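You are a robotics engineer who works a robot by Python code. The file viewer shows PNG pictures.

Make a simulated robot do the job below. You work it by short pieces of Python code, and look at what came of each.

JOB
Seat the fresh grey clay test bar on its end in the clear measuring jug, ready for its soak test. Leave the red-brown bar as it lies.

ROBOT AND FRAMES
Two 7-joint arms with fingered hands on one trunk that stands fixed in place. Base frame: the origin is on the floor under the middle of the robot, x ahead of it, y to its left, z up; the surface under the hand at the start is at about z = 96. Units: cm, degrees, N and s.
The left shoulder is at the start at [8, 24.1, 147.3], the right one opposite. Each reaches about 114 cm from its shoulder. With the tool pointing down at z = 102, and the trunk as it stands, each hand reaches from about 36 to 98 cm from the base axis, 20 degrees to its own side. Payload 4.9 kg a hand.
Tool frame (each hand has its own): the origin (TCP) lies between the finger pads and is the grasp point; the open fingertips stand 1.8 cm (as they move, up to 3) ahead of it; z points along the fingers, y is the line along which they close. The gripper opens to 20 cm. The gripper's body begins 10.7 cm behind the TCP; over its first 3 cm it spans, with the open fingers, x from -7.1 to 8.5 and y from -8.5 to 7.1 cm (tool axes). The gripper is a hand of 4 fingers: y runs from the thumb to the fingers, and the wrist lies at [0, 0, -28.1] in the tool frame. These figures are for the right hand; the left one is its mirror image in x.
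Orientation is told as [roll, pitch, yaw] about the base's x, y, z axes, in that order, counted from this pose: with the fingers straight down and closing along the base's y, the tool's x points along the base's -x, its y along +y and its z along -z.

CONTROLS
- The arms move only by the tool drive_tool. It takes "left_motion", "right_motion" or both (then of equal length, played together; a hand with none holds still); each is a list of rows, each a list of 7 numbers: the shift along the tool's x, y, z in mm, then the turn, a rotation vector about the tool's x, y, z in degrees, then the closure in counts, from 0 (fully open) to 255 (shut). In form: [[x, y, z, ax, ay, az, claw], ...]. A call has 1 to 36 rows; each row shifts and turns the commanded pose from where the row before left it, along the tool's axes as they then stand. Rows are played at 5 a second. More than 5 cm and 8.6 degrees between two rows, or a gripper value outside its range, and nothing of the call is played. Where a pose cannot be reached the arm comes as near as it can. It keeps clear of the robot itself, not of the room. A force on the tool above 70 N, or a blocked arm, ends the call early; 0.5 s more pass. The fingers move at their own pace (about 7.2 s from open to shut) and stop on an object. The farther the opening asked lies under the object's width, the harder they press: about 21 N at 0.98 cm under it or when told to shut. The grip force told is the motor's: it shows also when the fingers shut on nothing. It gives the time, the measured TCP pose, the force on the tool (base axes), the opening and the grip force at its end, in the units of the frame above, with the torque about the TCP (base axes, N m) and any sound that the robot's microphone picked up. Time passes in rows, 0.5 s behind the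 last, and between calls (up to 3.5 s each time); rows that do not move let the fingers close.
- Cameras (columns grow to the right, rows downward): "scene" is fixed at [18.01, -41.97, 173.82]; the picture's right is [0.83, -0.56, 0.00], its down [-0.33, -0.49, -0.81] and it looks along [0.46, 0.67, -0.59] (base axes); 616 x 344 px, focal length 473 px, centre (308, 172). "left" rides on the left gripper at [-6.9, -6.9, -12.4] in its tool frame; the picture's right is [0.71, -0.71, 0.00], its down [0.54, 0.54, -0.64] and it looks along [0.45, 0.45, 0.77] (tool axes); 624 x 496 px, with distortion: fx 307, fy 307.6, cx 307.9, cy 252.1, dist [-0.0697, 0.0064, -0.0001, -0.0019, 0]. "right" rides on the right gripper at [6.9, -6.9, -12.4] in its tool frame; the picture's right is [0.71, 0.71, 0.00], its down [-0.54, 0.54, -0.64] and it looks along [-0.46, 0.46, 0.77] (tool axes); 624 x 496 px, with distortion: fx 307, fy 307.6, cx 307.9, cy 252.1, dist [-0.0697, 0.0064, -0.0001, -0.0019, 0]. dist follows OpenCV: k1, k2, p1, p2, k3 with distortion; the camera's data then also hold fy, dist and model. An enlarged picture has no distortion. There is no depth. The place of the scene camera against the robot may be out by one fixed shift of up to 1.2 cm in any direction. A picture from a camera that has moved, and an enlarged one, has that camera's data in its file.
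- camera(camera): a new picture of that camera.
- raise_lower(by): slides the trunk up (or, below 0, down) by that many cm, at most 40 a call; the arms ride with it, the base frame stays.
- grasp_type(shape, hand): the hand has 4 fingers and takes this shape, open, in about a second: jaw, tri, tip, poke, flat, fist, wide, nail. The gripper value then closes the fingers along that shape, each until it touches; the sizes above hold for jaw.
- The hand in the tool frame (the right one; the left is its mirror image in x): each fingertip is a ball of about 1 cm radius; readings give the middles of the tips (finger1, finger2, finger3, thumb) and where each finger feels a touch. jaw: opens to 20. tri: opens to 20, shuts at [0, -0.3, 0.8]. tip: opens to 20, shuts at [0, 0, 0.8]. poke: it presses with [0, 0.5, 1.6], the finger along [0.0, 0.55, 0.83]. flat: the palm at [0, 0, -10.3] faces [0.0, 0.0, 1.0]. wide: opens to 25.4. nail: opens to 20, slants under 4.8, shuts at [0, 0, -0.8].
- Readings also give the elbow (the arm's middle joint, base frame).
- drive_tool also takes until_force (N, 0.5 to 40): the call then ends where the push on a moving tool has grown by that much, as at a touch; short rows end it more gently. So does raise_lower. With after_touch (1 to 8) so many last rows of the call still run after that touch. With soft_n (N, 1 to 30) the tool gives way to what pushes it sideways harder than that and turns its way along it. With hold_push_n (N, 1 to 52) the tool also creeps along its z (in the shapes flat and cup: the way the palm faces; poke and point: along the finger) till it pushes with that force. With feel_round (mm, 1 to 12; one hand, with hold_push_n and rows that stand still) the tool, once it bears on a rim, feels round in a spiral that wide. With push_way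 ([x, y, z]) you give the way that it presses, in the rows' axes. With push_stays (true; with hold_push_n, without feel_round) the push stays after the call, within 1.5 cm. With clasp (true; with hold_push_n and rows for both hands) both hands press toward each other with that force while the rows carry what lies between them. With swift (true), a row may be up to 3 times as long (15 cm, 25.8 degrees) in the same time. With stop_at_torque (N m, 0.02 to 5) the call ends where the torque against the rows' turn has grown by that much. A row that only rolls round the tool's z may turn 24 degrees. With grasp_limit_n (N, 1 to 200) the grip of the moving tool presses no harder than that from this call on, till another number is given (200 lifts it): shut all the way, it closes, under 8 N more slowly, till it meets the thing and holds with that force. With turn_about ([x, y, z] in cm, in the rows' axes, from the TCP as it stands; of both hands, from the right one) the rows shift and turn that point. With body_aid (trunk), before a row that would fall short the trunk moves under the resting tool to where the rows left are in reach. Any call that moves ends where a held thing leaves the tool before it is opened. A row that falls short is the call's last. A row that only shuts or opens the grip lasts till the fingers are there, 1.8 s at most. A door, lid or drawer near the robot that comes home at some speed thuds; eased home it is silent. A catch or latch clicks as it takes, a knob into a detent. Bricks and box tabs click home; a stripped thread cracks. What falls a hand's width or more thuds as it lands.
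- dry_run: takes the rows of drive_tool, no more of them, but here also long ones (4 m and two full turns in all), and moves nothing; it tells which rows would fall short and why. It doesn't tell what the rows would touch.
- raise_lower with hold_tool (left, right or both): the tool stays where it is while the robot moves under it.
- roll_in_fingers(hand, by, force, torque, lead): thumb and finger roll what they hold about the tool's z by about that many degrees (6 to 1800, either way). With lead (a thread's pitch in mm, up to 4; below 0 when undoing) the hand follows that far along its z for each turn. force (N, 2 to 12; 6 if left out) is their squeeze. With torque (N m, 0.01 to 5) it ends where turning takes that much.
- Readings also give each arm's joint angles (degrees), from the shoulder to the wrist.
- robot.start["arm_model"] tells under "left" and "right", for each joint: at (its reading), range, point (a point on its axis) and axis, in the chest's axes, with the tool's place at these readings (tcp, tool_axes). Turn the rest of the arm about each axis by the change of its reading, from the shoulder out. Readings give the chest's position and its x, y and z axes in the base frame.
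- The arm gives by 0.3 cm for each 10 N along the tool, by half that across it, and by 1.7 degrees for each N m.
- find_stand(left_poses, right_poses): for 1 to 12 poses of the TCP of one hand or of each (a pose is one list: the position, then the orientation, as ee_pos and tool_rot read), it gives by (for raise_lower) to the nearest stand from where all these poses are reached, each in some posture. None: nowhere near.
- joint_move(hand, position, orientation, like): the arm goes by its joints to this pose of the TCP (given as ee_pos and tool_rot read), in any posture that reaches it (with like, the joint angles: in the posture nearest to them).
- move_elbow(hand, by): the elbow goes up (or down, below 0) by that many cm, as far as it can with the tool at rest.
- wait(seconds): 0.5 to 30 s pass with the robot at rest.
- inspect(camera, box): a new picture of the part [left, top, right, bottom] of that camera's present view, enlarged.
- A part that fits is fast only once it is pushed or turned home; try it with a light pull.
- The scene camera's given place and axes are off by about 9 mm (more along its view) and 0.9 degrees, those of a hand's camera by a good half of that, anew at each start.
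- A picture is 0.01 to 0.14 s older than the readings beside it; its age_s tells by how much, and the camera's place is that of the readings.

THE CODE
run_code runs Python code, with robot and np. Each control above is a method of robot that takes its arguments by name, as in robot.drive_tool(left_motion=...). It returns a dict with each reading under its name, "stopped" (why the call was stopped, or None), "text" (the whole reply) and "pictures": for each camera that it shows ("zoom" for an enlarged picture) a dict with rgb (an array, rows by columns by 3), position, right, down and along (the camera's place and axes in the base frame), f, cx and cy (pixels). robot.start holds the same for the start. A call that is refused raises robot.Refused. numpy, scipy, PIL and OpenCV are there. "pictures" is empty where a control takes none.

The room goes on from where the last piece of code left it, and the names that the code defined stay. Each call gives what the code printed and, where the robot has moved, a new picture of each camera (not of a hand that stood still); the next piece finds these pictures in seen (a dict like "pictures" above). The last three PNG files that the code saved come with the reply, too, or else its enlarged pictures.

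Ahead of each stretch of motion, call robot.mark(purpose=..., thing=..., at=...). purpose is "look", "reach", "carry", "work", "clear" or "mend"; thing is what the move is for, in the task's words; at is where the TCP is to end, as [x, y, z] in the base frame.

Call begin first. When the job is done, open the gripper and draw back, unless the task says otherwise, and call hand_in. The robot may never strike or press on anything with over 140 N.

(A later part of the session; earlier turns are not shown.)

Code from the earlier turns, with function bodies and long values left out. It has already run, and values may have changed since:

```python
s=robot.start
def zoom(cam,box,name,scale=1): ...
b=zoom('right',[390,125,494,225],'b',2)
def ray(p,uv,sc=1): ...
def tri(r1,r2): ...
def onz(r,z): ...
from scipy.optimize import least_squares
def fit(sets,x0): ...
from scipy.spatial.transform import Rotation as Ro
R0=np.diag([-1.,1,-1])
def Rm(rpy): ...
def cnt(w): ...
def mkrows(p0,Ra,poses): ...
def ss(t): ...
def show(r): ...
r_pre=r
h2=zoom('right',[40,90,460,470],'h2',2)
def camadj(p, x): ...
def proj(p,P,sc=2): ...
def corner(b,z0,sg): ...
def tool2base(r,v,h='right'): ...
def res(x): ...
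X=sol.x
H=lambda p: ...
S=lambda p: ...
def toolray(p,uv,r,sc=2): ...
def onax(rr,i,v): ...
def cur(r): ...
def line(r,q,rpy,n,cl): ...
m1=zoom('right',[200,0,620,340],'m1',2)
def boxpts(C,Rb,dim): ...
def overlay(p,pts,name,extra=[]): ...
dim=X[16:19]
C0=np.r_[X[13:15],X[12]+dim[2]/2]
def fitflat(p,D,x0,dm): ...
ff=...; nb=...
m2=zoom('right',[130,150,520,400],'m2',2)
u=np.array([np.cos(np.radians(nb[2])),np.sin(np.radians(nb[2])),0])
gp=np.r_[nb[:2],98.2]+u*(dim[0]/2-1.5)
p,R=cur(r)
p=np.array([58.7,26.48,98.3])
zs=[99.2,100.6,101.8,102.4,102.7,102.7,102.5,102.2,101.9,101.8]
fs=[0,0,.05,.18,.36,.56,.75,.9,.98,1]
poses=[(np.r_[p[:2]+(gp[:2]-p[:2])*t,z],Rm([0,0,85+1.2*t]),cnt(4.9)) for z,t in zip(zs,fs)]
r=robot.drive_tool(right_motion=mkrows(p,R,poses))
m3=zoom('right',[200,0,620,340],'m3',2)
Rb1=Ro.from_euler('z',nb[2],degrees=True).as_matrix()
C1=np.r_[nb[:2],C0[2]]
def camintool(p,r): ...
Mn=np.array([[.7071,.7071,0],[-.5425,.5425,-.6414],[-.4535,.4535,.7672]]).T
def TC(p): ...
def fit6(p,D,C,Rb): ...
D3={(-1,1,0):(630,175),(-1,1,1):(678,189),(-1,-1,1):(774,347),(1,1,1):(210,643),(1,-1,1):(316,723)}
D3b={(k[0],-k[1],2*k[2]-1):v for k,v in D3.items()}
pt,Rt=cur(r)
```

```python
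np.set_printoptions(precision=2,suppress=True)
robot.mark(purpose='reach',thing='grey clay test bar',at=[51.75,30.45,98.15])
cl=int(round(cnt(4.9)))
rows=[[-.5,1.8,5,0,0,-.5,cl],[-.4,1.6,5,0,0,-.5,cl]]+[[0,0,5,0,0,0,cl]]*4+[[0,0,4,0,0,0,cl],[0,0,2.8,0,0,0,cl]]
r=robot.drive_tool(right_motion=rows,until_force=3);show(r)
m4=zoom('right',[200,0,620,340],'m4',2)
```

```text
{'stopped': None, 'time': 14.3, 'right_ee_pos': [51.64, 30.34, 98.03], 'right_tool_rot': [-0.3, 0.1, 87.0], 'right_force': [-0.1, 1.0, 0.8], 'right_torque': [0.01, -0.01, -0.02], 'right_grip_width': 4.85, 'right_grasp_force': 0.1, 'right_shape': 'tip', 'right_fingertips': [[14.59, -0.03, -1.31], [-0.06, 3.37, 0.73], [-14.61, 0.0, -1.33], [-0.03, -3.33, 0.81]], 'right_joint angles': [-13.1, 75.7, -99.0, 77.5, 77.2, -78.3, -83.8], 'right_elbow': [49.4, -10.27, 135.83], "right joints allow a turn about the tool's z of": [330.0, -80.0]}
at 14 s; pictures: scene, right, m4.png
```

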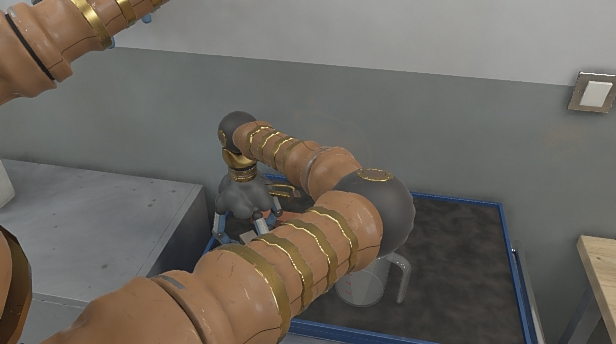

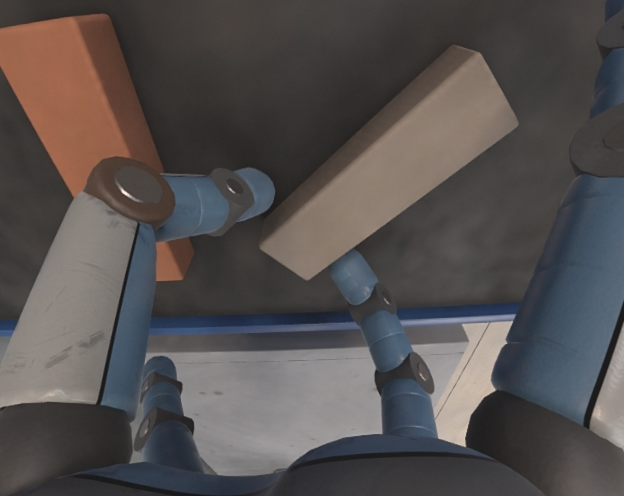

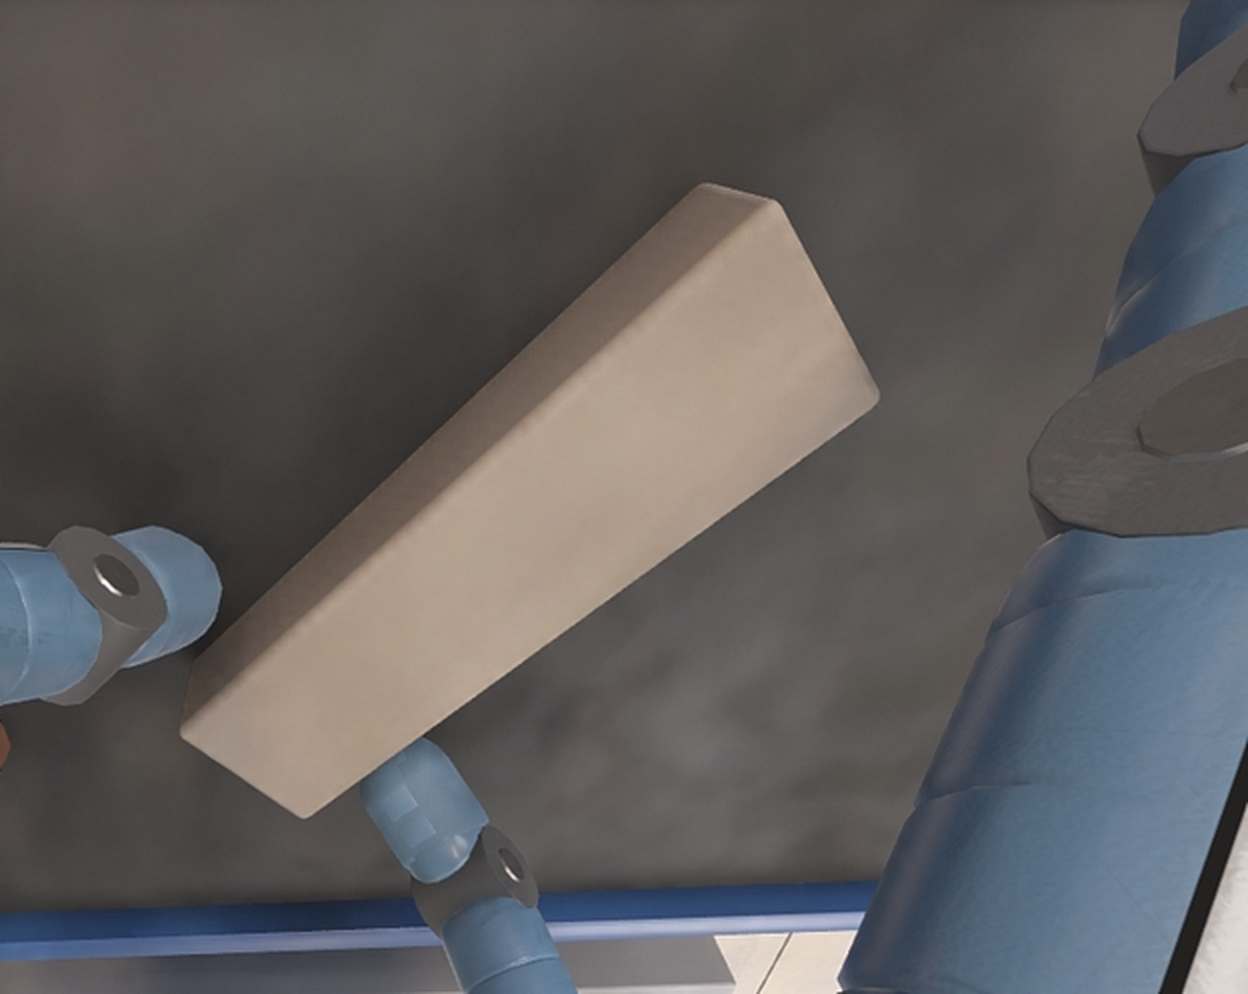

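```python
Ct,Rbt,ff=fit6(TC(m4),{(-1,-1,-1):(704,180),(-1,-1,1):(778,200),(-1,1,1):(882,399),(1,-1,1):(179,736),(1,1,1):(305,821),(1,-1,-1):(192,664)},[4.4,0,.8],R0)
print(Ct,Rbt,ff)
r=robot.drive_tool(right_motion=[[0,0,0,0,0,0,255]]*3,grasp_limit_n=3);show(r)
m5=zoom('right',[200,0,620,340],'m5',2)
```

```text
[ 4.35 -0.02  0.91] [[-1.    0.01  0.  ]
 [ 0.01  1.    0.01]
 [-0.    0.01 -1.  ]] [-1.6   0.04  0.28 -0.33  1.06  1.12  0.03 -1.22  1.45 -0.36 -1.23  0.58]
{'stopped': None, 'time': 15.8, 'right_ee_pos': [51.63, 30.35, 97.98], 'right_tool_rot': [-0.2, 0.0, 87.5], 'right_force': [-0.7, -0.2, 0.5], 'right_mean force': [0.12, 0.02, 0.36], 'right_torque': [-0.02, 0.03, -0.01], 'right_grip_width': 3.25, 'right_grasp_force': 3.1, 'right_shape': 'tip', 'right_fingertips': [[13.58, -0.06, -0.58], [-0.05, 2.66, 0.75], [-13.61, -0.02, -0.44], [-0.03, -2.5, 0.77]], 'right_touch': [None, [0.02, 1.79, 0.77], None, [0.02, -1.69, 0.82]], 'right_joint angles': [-13.2, 75.7, -99.0, 77.4, 77.2, -78.3, -84.3], 'right_elbow': [49.06, -10.33, 135.64], "right joints allow a turn about the tool's z of": [330.0, -80.0]}
at 16 s; pictures: scene, right, m5.png
```

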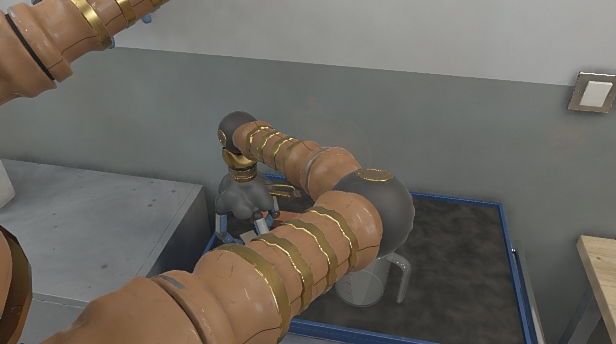

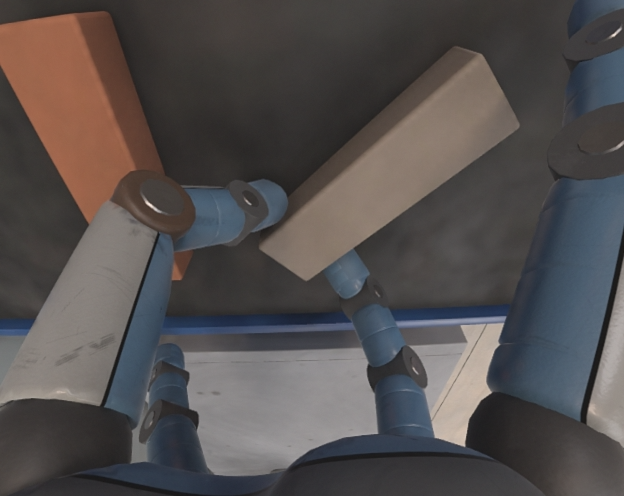

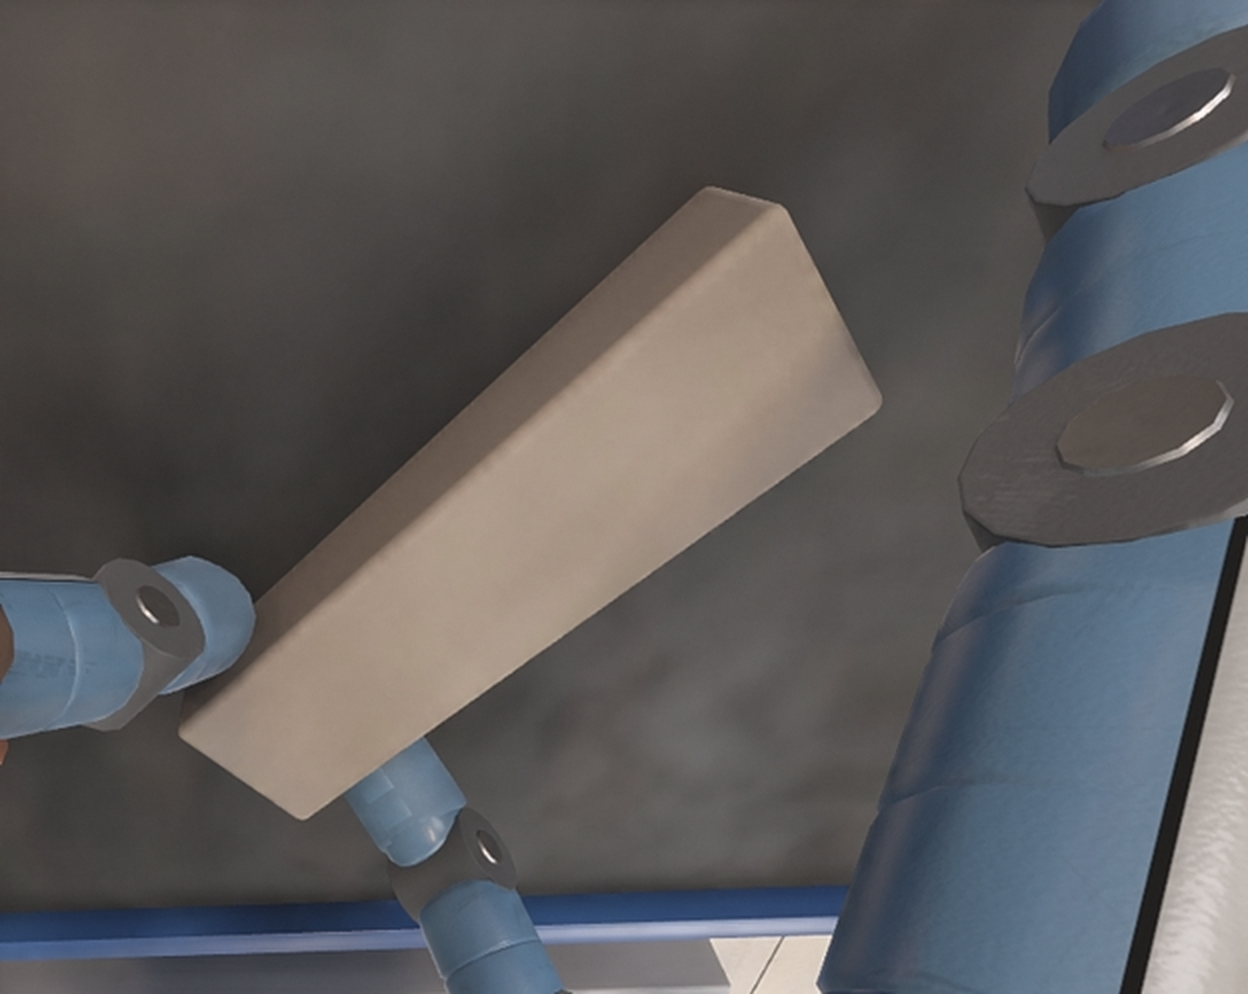

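```python
def arc(th,a_=10.28,h_=1.31):
    t=np.radians(th);return np.array([-(a_*np.cos(t)-h_*np.sin(t)),0,-(a_*np.sin(t)+h_*np.cos(t))])
r_grip=r
end=tool2base(r,arc(90)-arc(0));print(end)
robot.mark(purpose='carry',thing='grey clay test bar',at=[float(v) for v in end])
ths=[0,3,8,14,20,25,28]
rows=[[*map(float,(arc(t2)-arc(t1))*10),0,0,0,255] for t1,t2 in zip(ths,ths[1:])]
r=robot.drive_tool(right_motion=rows);show(r)
m6=zoom('right',[200,0,620,340],'m6',2)
def pred(th):
    Ry=Ro.from_euler('y',-th,degrees=True).as_matrix();pv=np.array([0,0,.79]);return pv+Ry@(Ct-pv),Ry@Rbt
overlay(TC(m6),{},'m6',list(boxpts(*pred(28),dim).values()))
```

```text
[ 51.09  18.77 106.95]
{'stopped': None, 'time': 17.5, 'right_ee_pos': [51.77, 28.65, 102.75], 'right_tool_rot': [-0.3, 0.0, 87.5], 'right_force': [1.0, 0.2, -1.7], 'right_torque': [0.0, -0.02, 0.0], 'right_grip_width': 3.25, 'right_grasp_force': 2.7, 'right_shape': 'tip', 'right_fingertips': [[13.21, -0.01, -0.28], [-0.05, 2.66, 0.75], [-13.24, -0.01, -0.27], [-0.03, -2.5, 0.77]], 'right_touch': [None, [-0.08, 1.82, 0.75], None, [0.06, -1.72, 0.88]], 'right_joint angles': [-9.9, 78.9, -97.7, 83.5, 79.2, -81.2, -82.4], 'right_elbow': [50.14, -12.69, 138.21], "right joints allow a turn about the tool's z of": [280.0, -90.0]}
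at 17 s; pictures: scene, right, m6.png
```

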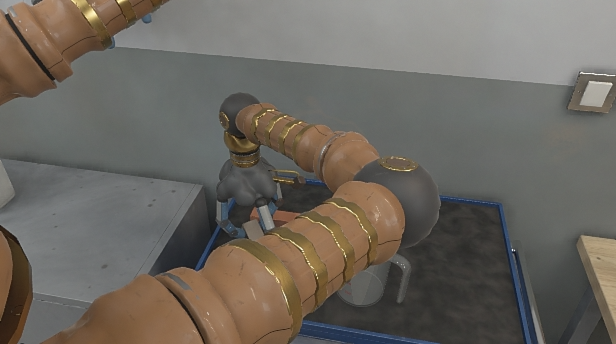

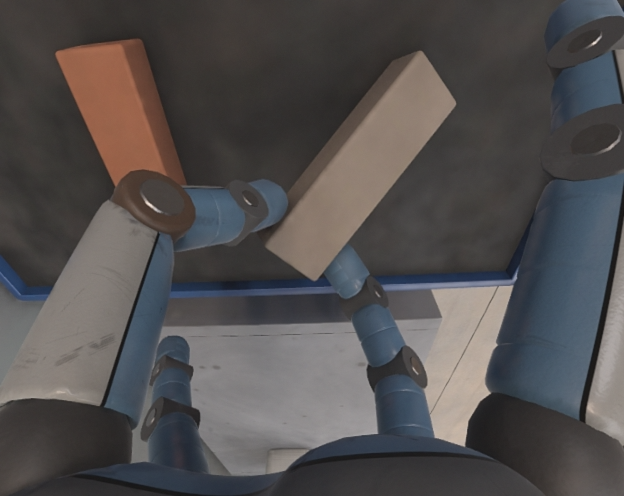

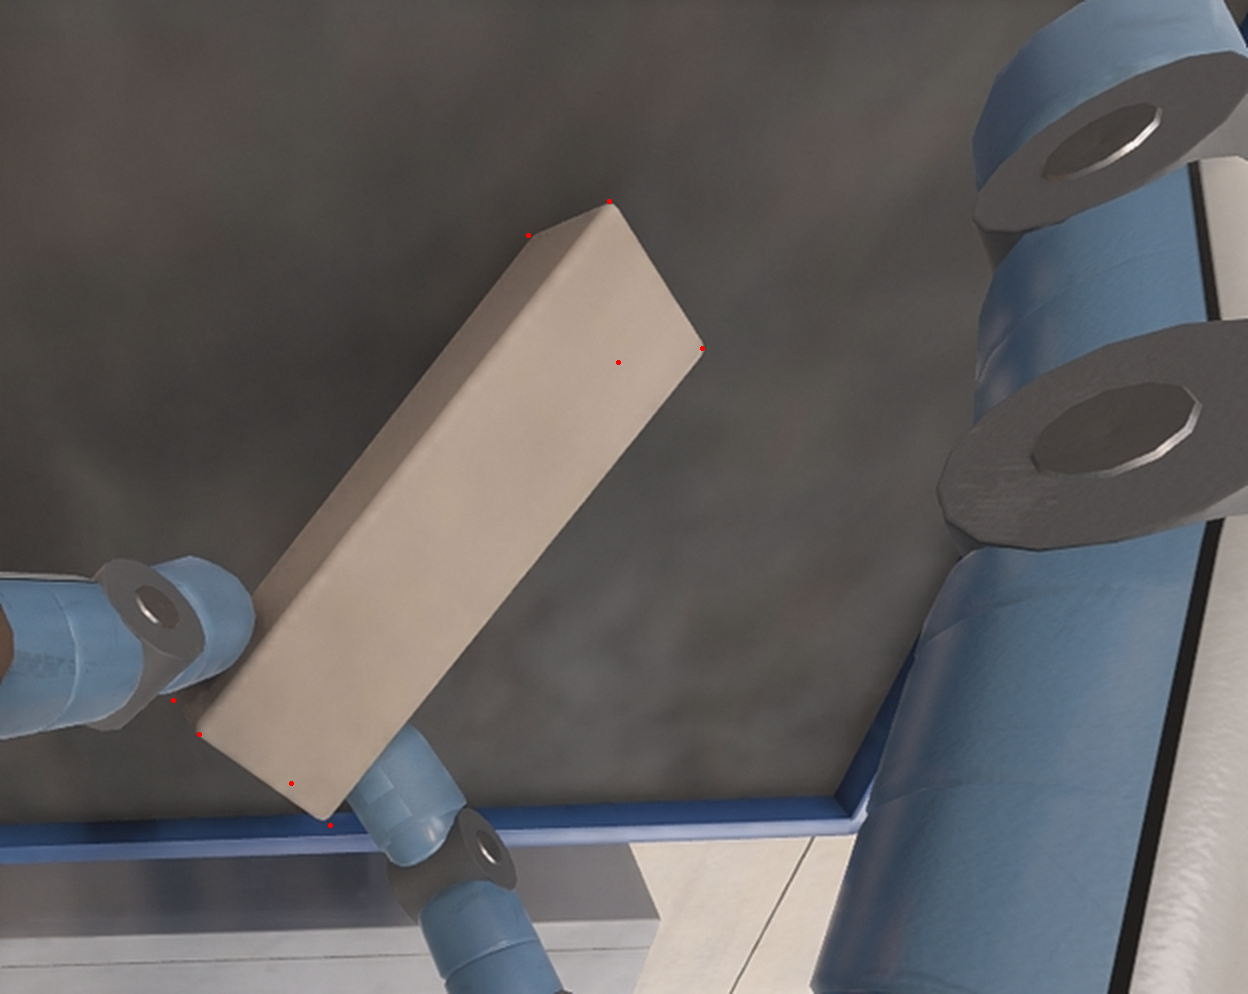

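```python
def report(C,Rb,r):
    pin=Rb.T@(np.array([0,0,.8])-C);pt,Rt=cur(r);ax=Rt@Rb[:,0]
    P={k:pt+Rt@v for k,v in boxpts(C,Rb,dim).items()}
    print('pinch in bar',pin,'axis tool',Rb[:,0],'elev',np.degrees(np.arctan2(-Rb[2,0],-Rb[0,0])),'axis base',ax)
    for k in P:
        if k[0]==-1: print(k,P[k])
C6,R6,ff=fit6(TC(m6),{(-1,-1,-1):(531,236),(-1,-1,1):(613,201),(-1,1,1):(706,349),(1,-1,1):(195,731),(1,1,1):(324,822)},*pred(28))
print(ff);report(C6,R6,r);report(Ct,Rbt,r_grip)
```

```text
[ 1.74 -1.11 -1.29 -0.2  -0.77  1.16 -0.61 -0.5   1.21  0.69]
pinch in bar [4.35 0.05 0.16] axis tool [-0.89 -0.   -0.46] elev 27.49023954305046 axis base [0.04 0.89 0.46]
(-1, -1, -1) [53.19 20.08 96.03]
(-1, -1, 1) [53.13 18.99 98.13]
(-1, 1, -1) [49.77 20.23 96.01]
(-1, 1, 1) [49.71 19.14 98.11]
pinch in bar [ 4.35 -0.02  0.09] axis tool [-1.    0.01 -0.  ] elev 0.27790518220306826 axis base [0.03 1.   0.  ]
(-1, -1, -1) [52.98 20.02 95.88]
(-1, -1, 1) [52.95 20.01 98.25]
(-1, 1, -1) [49.56 20.14 95.83]
(-1, 1, 1) [49.53 20.13 98.2 ]
at 17 s; pictures: none, as the robot has not moved
```

```python
ths=[28,31,37,44,51,58,65,71,76,79,80]
rows=[[*map(float,(arc(t2)-arc(t1))*10),0,0,0,255] for t1,t2 in zip(ths,ths[1:])]
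r=robot.drive_tool(right_motion=rows);show(r)
m7=zoom('right',[200,60,460,320],'m7',2)
overlay(TC(m7),{},'m7',list(boxpts(*pred(80),dim).values()))
```

```text
{'stopped': None, 'time': 19.8, 'right_ee_pos': [51.12, 20.71, 107.13], 'right_tool_rot': [-0.3, -0.1, 87.6], 'right_force': [0.5, 0.0, 0.1], 'right_torque': [0.01, -0.04, -0.02], 'right_grip_width': 3.25, 'right_grasp_force': 2.8, 'right_shape': 'tip', 'right_fingertips': [[13.21, -0.01, -0.28], [-0.05, 2.66, 0.75], [-13.24, -0.01, -0.27], [-0.03, -2.5, 0.77]], 'right_touch': [None, [0.0, 1.77, 0.76], None, [-0.01, -1.64, 0.81]], 'right_joint angles': [0.8, 82.2, -97.5, 98.1, 80.6, -83.7, -79.2], 'right_elbow': [52.4, -20.57, 140.59], "right joints allow a turn about the tool's z of": [260.0, -90.0]}
at 20 s; pictures: scene, right, m7.png
```

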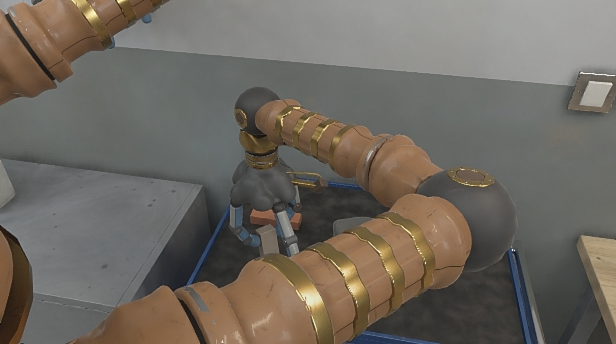

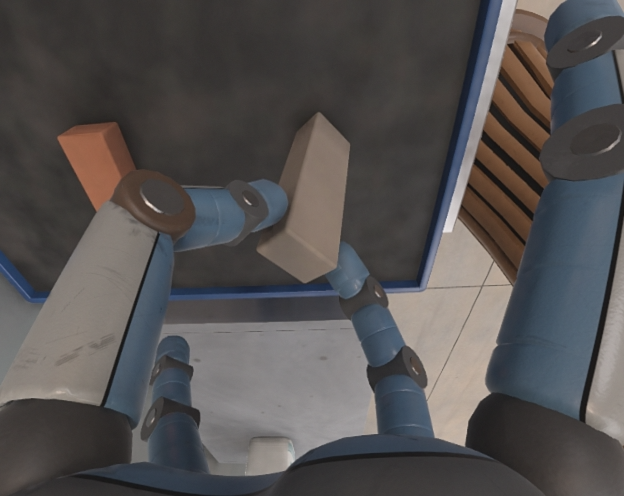

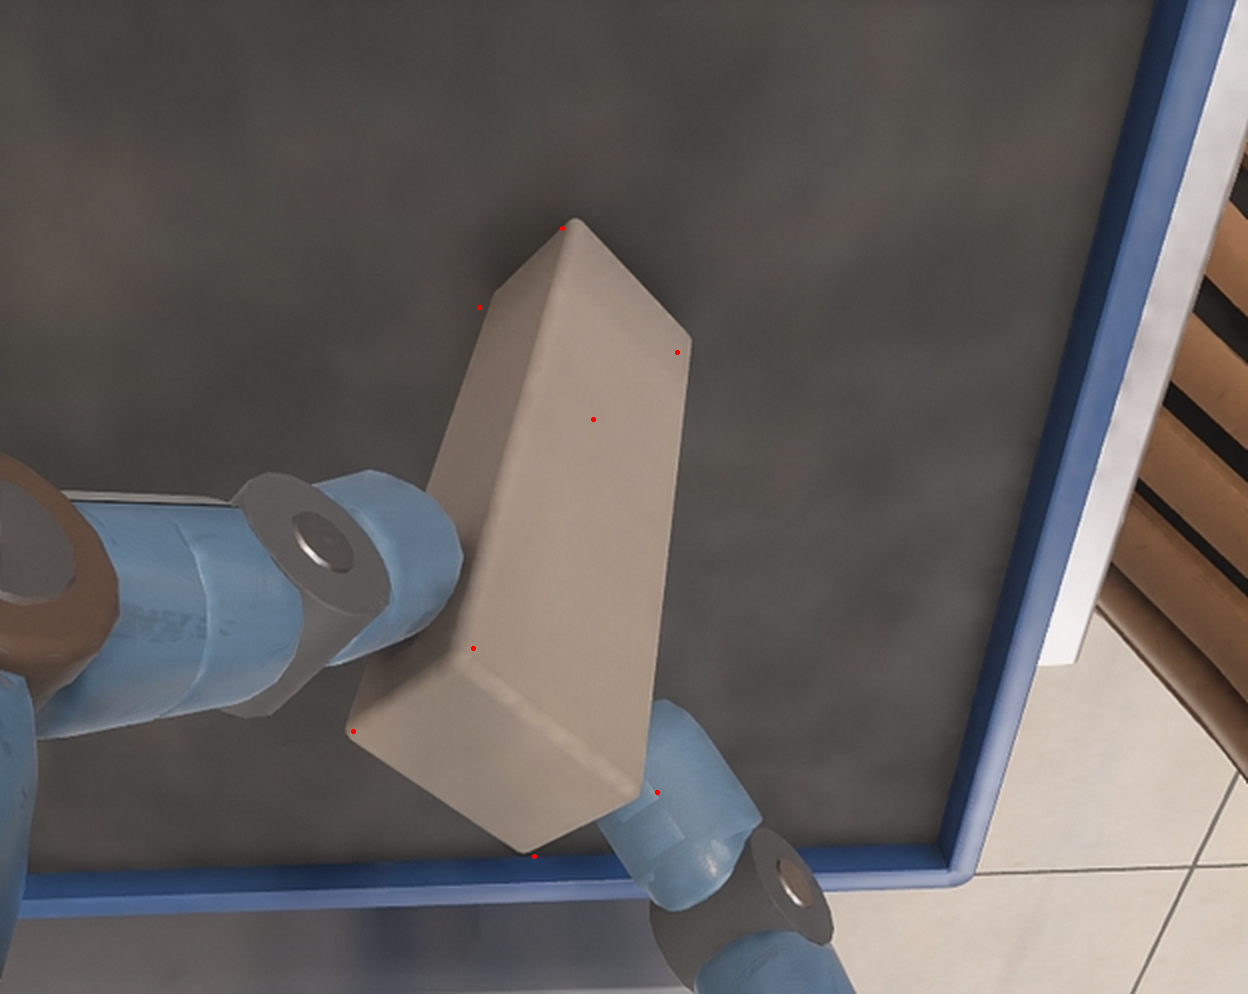

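```python
C7,R7,ff=fit6(TC(m7),{(-1,-1,-1):(494,292),(-1,-1,1):(575,214),(-1,1,1):(692,338),(1,-1,1):(461,656),(1,1,1):(641,797),(1,-1,-1):(343,734),(1,1,-1):(524,856)},*pred(80))
print(ff);report(C7,R7,r);print(R7);print({k:v for k,v in boxpts(C7,R7,dim).items() if k[0]==-1})
```

```text
[-1.56 -0.18  1.02 -0.39 -0.27  1.24 -2.76  1.12  2.24  1.62  1.21 -1.82
  0.14 -1.6 ]
pinch in bar [ 4.41 -0.02  0.28] axis tool [-0.22  0.01 -0.97] elev 77.08777507599413 axis base [-0.01  0.22  0.97]
(-1, -1, -1) [52.94 19.76 95.95]
(-1, -1, 1) [52.83 17.45 96.47]
(-1, 1, -1) [49.53 19.91 95.89]
(-1, 1, 1) [49.42 17.61 96.42]
[[-0.22 -0.    0.97]
 [ 0.01  1.    0.01]
 [-0.97  0.01 -0.22]]
{(-1, -1, -1): array([ 0.89, -1.8 , 11.19]), (-1, -1, 1): array([ 3.2 , -1.79, 10.66]), (-1, 1, -1): array([ 0.88,  1.61, 11.23]), (-1, 1, 1): array([ 3.19,  1.63, 10.7 ])}
at 20 s; pictures: none, as the robot has not moved
```

```python
rows=[[4,0,0,0,0,0,255],[6,0,0,0,0,0,255],[6,0,.3,0,0,0,255],[5,0,.5,0,0,0,255],[3,0,.5,0,0,0,255],[0,0,0,0,0,0,255],[0,0,0,0,0,0,255]]
r=robot.drive_tool(right_motion=rows);show(r)
m8=zoom('right',[200,60,460,320],'m8',2)
m8s=zoom('scene',[230,190,334,280],'m8s',2)
```

```text
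{'stopped': None, 'time': 21.2, 'right_ee_pos': [51.08, 18.33, 107.07], 'right_tool_rot': [-0.3, 0.0, 87.5], 'right_force': [1.2, -0.2, 1.6], 'right_mean force': [0.95, 0.59, 1.15], 'right_torque': [-0.02, -0.01, 0.01], 'right_grip_width': 3.26, 'right_grasp_force': 3.0, 'right_shape': 'tip', 'right_fingertips': [[13.21, -0.01, -0.28], [-0.05, 2.66, 0.75], [-13.24, -0.01, -0.27], [-0.03, -2.5, 0.77]], 'right_touch': [None, [0.06, 1.84, 0.84], None, [-0.01, -1.73, 0.78]], 'right_joint angles': [3.9, 81.9, -97.9, 101.4, 79.9, -84.0, -78.8], 'right_elbow': [52.34, -22.86, 140.31], "right joints allow a turn about the tool's z of": [260.0, -90.0]}
at 21 s; pictures: scene, right, m8.png, m8s.png
```

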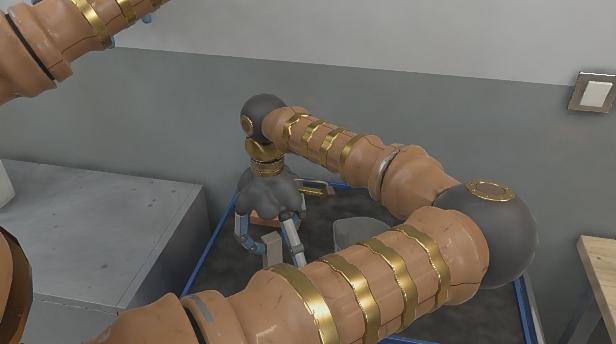

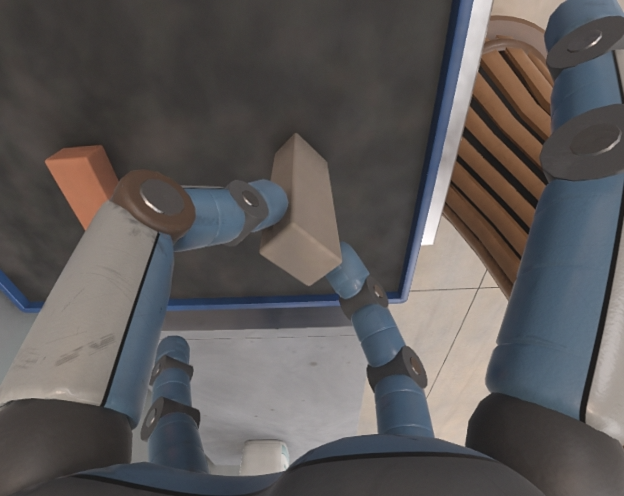

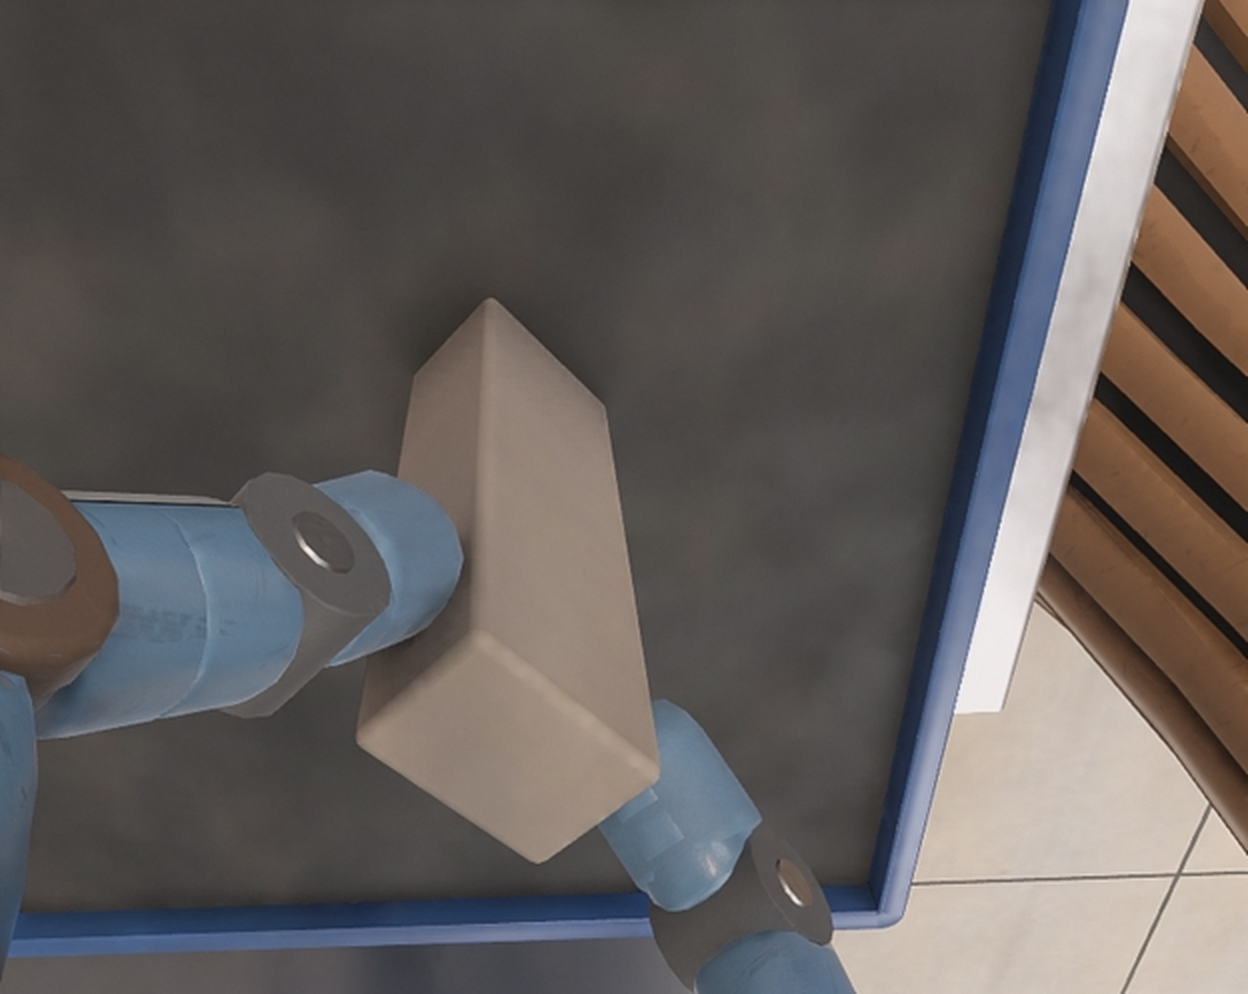

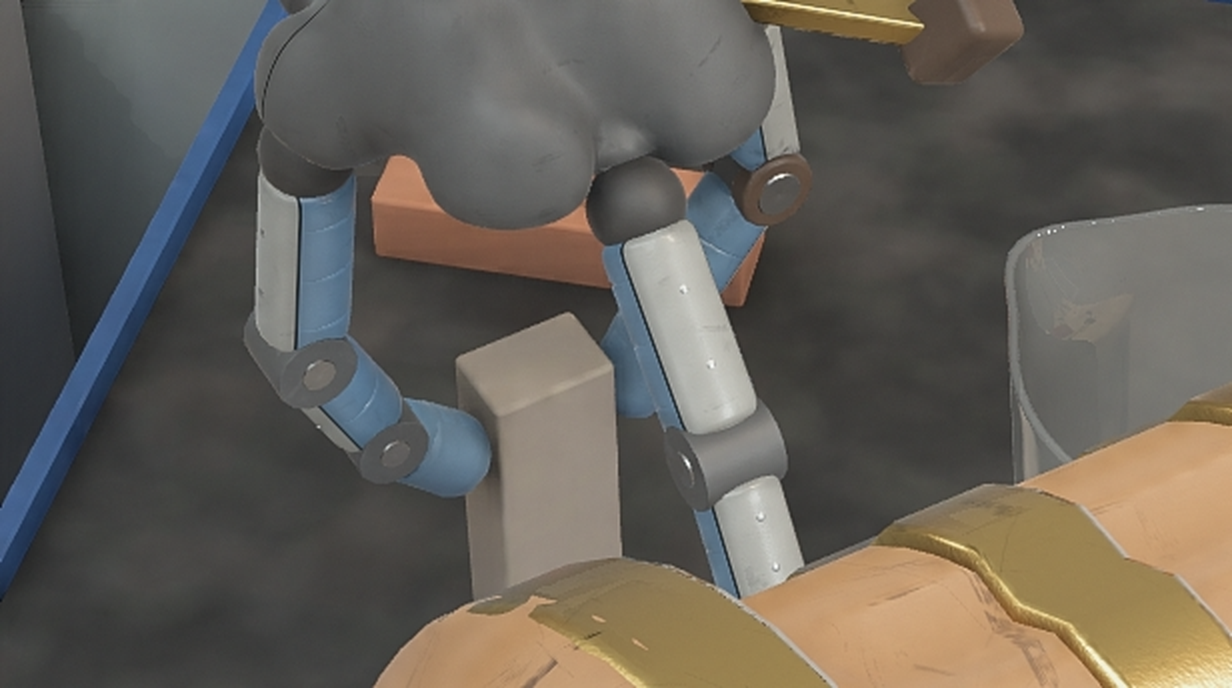

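```python
C8,R8,ff=fit6(TC(m8),{(-1,-1,-1):(414,375),(-1,-1,1):(490,295),(-1,1,1):(606,407),(1,-1,1):(478,636),(1,1,1):(662,776),(1,-1,-1):(355,741),(1,1,-1):(539,866)},*pred(90))
print(ff);report(C8,R8,r);print(C8,R8)
r_up=r
for n,uv,xx in (('pip',(319,373),1.17),('dip',(395,454),1.09),('tip',(455,460),0),('thpip',(782,189),1.23)):
    print(n,onax(toolray(S(m8s),uv,r),0,xx))
print('thDIP',onax(ray(TC(m8),(326,541),2),0,1.09),'f2DIP',onax(ray(TC(m8),(796,882),2),0,1.09))
print([proj(S(m8s),tool2base(r,v)) for k,v in boxpts(C8,R8,dim).items() if k[0]==1])
print(proj(S(m8s),[62.64,12.97,110.83]))
```

```text
[-0.31  0.82  0.35 -0.52 -0.29 -0.2  -0.46 -0.86 -0.02  2.03  0.22  0.27
  0.48 -1.49]
pinch in bar [ 4.4  -0.03  0.31] axis tool [ 0.    0.01 -1.  ] elev 90.14162364605481 axis base [-0.02 -0.    1.  ]
(-1, -1, -1) [53.01 19.77 95.97]
(-1, -1, 1) [52.91 17.4  95.97]
(-1, 1, -1) [49.59 19.91 95.91]
(-1, 1, 1) [49.5  17.54 95.91]
[-0.32 -0.02  5.2 ] [[ 0.    0.    1.  ]
 [ 0.01  1.   -0.  ]
 [-1.    0.01  0.  ]]
pip [ 1.17  6.53 -4.98]
dip [ 1.09  4.72 -1.2 ]
tip [0.   2.64 1.06]
thpip [ 1.23 -6.57 -5.03]
thDIP [ 1.09 -4.01 -1.6 ] f2DIP [ 1.09  4.41 -1.04]
[array([570.92, 316.  ]), array([614.  , 369.71]), array([455.5 , 364.19]), array([497.21, 419.57])]
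[1026.57  237.66]
at 21 s; pictures: none, as the robot has not moved
```

```python
tg=tool2base(r,[-.32,.02,-.76])
robot.mark(purpose='reach',thing='grey clay test bar',at=[float(v) for v in tg])
c6=int(cnt(6.0))
rows=[[0,0,0,0,0,0,int(cnt(3.9))],[0,0,0,0,0,0,int(cnt(4.6))],[-1,0,-2.5,0,0,0,c6],[-1.2,.2,-2.6,0,0,0,c6],[-1,0,-2.5,0,0,4,c6]]+[[0,0,0,0,0,a_,c6] for a_ in (9,14,17,17,14,9)]+[[0,0,0,0,0,4,int(cnt(5.2))],[0,0,0,0,0,2,int(cnt(4.2))]]
r=robot.drive_tool(right_motion=rows);show(r)
m9=zoom('right',[200,60,460,320],'m9',2)
Rz=Ro.from_euler('z',-90,degrees=True).as_matrix()
C9p,R9p=Rz@(C8-[-.32,.02,-.76]),Rz@R8
overlay(TC(m9),{},'m9',list(boxpts(C9p,R9p,dim).values()))
print({k:proj(TC(m9),v) for k,v in boxpts(C9p,R9p,dim).items()})
```

```text
{'stopped': None, 'time': 25.1, 'right_ee_pos': [50.99, 18.69, 107.89], 'right_tool_rot': [-0.1, -0.4, -2.4], 'right_force': [0.5, 0.4, 0.8], 'right_torque': [0.01, -0.03, -0.01], 'right_grip_width': 4.55, 'right_grasp_force': 0.0, 'right_shape': 'tip', 'right_fingertips': [[14.26, 0.0, -0.99], [0.03, 3.33, 0.8], [-14.16, 0.05, -1.03], [0.07, -3.24, 0.84]], 'right_joint angles': [4.0, 77.2, -92.9, 101.4, 76.2, -89.9, 10.2], 'right_elbow': [51.75, -22.76, 136.99], "right joints allow a turn about the tool's z of": [170.0, -180.0]}
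{(-1, -1, -1): array([506.61, 461.28]), (-1, -1, 1): array([429.06, 391.71]), (-1, 1, -1): array([615.74, 356.43]), (-1, 1, 1): array([538.16, 277.49]), (1, -1, -1): array([501.79, 816.45]), (1, -1, 1): array([378.71, 730.66]), (1, 1, -1): array([675.89, 684.12]), (1, 1, 1): array([552.82, 579.09])}
at 25 s; pictures: scene, right, m9.png
```

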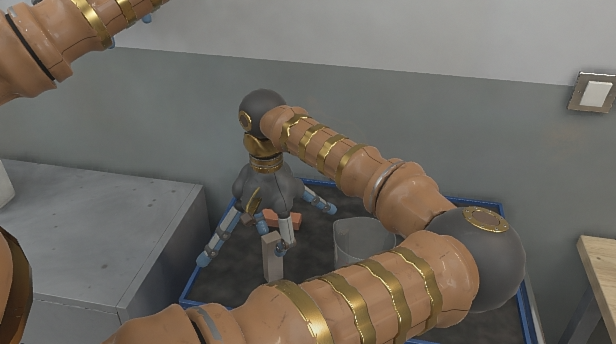

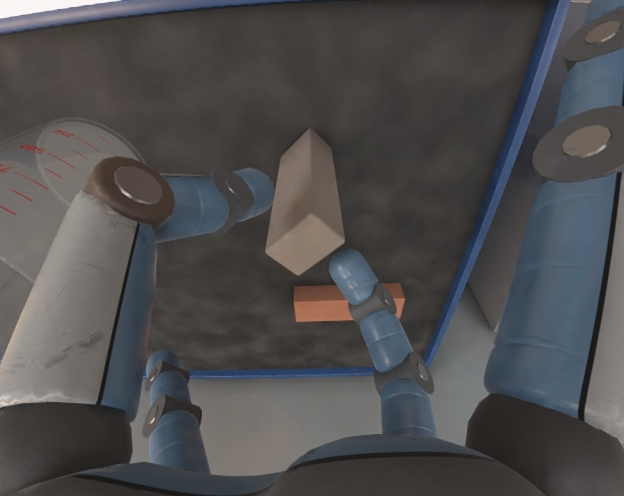

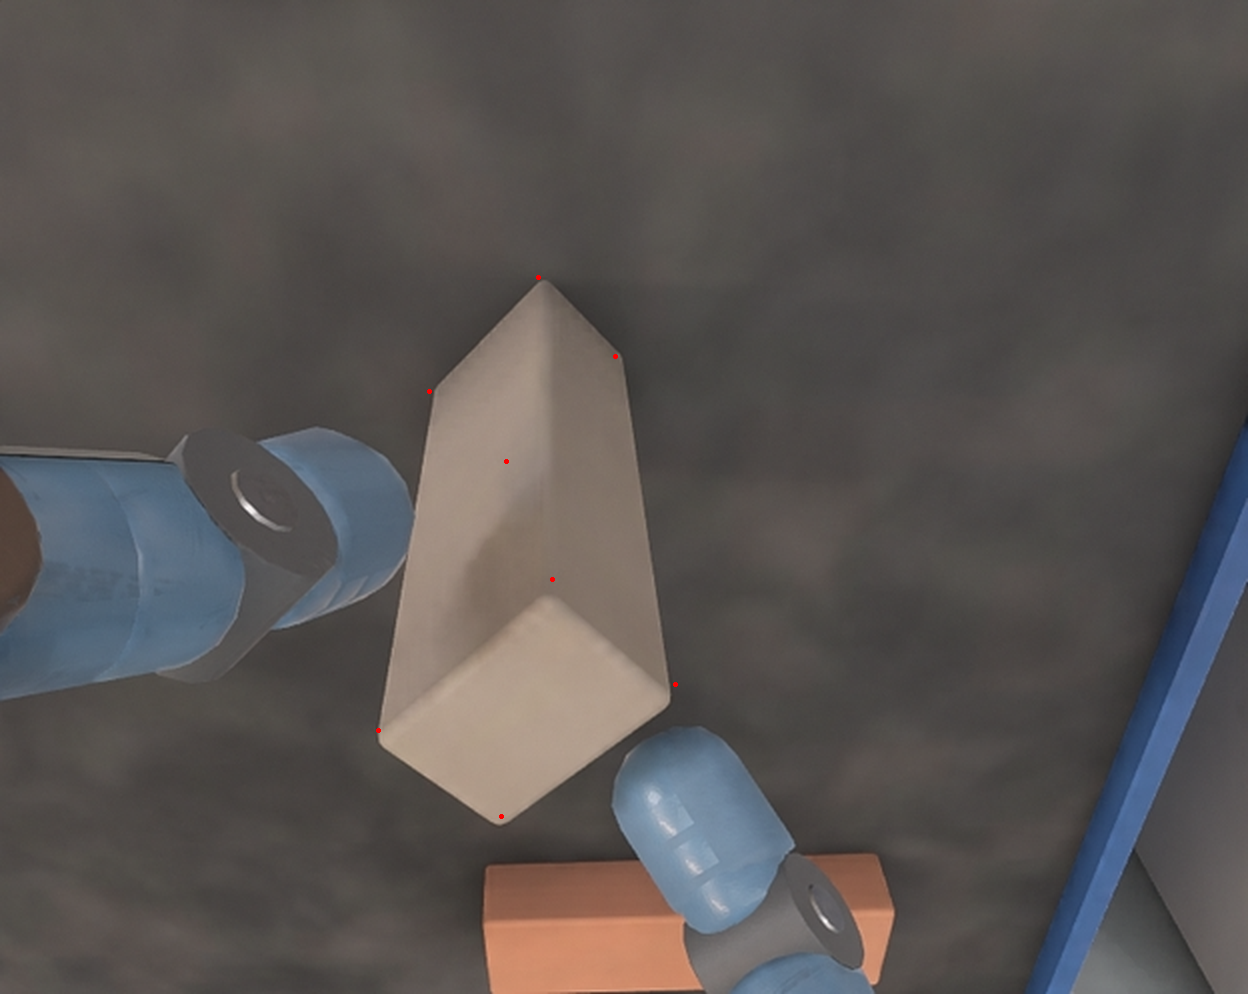

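```python
C9,R9,ff=fit6(TC(m9),{(-1,-1,1):(434,391),(-1,1,-1):(622,356),(-1,1,1):(544,277),(1,-1,-1):(499,828),(1,-1,1):(376,742),(1,1,-1):(673,700),(1,1,1):(550,594)},C9p,R9p)
print(C9,R9,ff);report(C9,R9,r)
top=C9+R9[:,0]*dim[0]/2;print('top',top)
dv=np.array([top[0],top[1]-.05,top[2]+.75-.79]);print(dv)
assert np.abs(dv).max()<.4
r=robot.drive_tool(right_motion=[[*map(float,dv*10),0,0,0,255]]+[[0,0,0,0,0,0,255]]*8,grasp_limit_n=3.5);show(r)
m10=zoom('right',[200,60,460,320],'m10',2)
m10s=zoom('scene',[230,190,410,300],'m10s',2)
```

```text
[-0.03  0.04  5.8 ] [[-0.01  1.   -0.  ]
 [-0.   -0.   -1.  ]
 [-1.   -0.01  0.  ]] [-0.08 -0.26  0.03  0.54  0.14 -0.08 -0.07 -0.55 -0.52  0.32  0.69 -0.78
 -0.17  0.78]
pinch in bar [5.   0.06 0.03] axis tool [-0.01 -0.   -1.  ] elev 89.5846282389484 axis base [0. 0. 1.]
(-1, -1, -1) [52.81 19.83 96.16]
(-1, -1, 1) [52.72 17.46 96.16]
(-1, 1, -1) [49.4  19.96 96.16]
(-1, 1, 1) [49.3  17.6  96.16]
top [-0.07  0.03 -0.13]
[-0.07 -0.02 -0.17]
{'stopped': None, 'time': 27.1, 'right_ee_pos': [51.01, 18.57, 107.93], 'right_tool_rot': [-0.1, -0.3, -2.5], 'right_force': [0.3, -0.1, 0.0], 'right_mean force': [-0.03, 0.23, -0.1], 'right_torque': [-0.02, 0.01, -0.01], 'right_grip_width': 2.11, 'right_grasp_force': 3.2, 'right_shape': 'tip', 'right_fingertips': [[13.07, -0.01, -0.11], [0.03, 1.94, 0.83], [-13.08, 0.02, -0.21], [-0.03, -2.09, 0.87]], 'right_touch': [None, [0.01, 1.23, 0.83], None, [0.04, -1.31, 0.79]], 'right_joint angles': [4.1, 77.4, -92.8, 101.4, 76.4, -90.0, 10.1], 'right_elbow': [51.68, -23.25, 137.04], "right joints allow a turn about the tool's z of": [170.0, -180.0]}
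at 27 s; pictures: scene, right, m10.png, m10s.png
```

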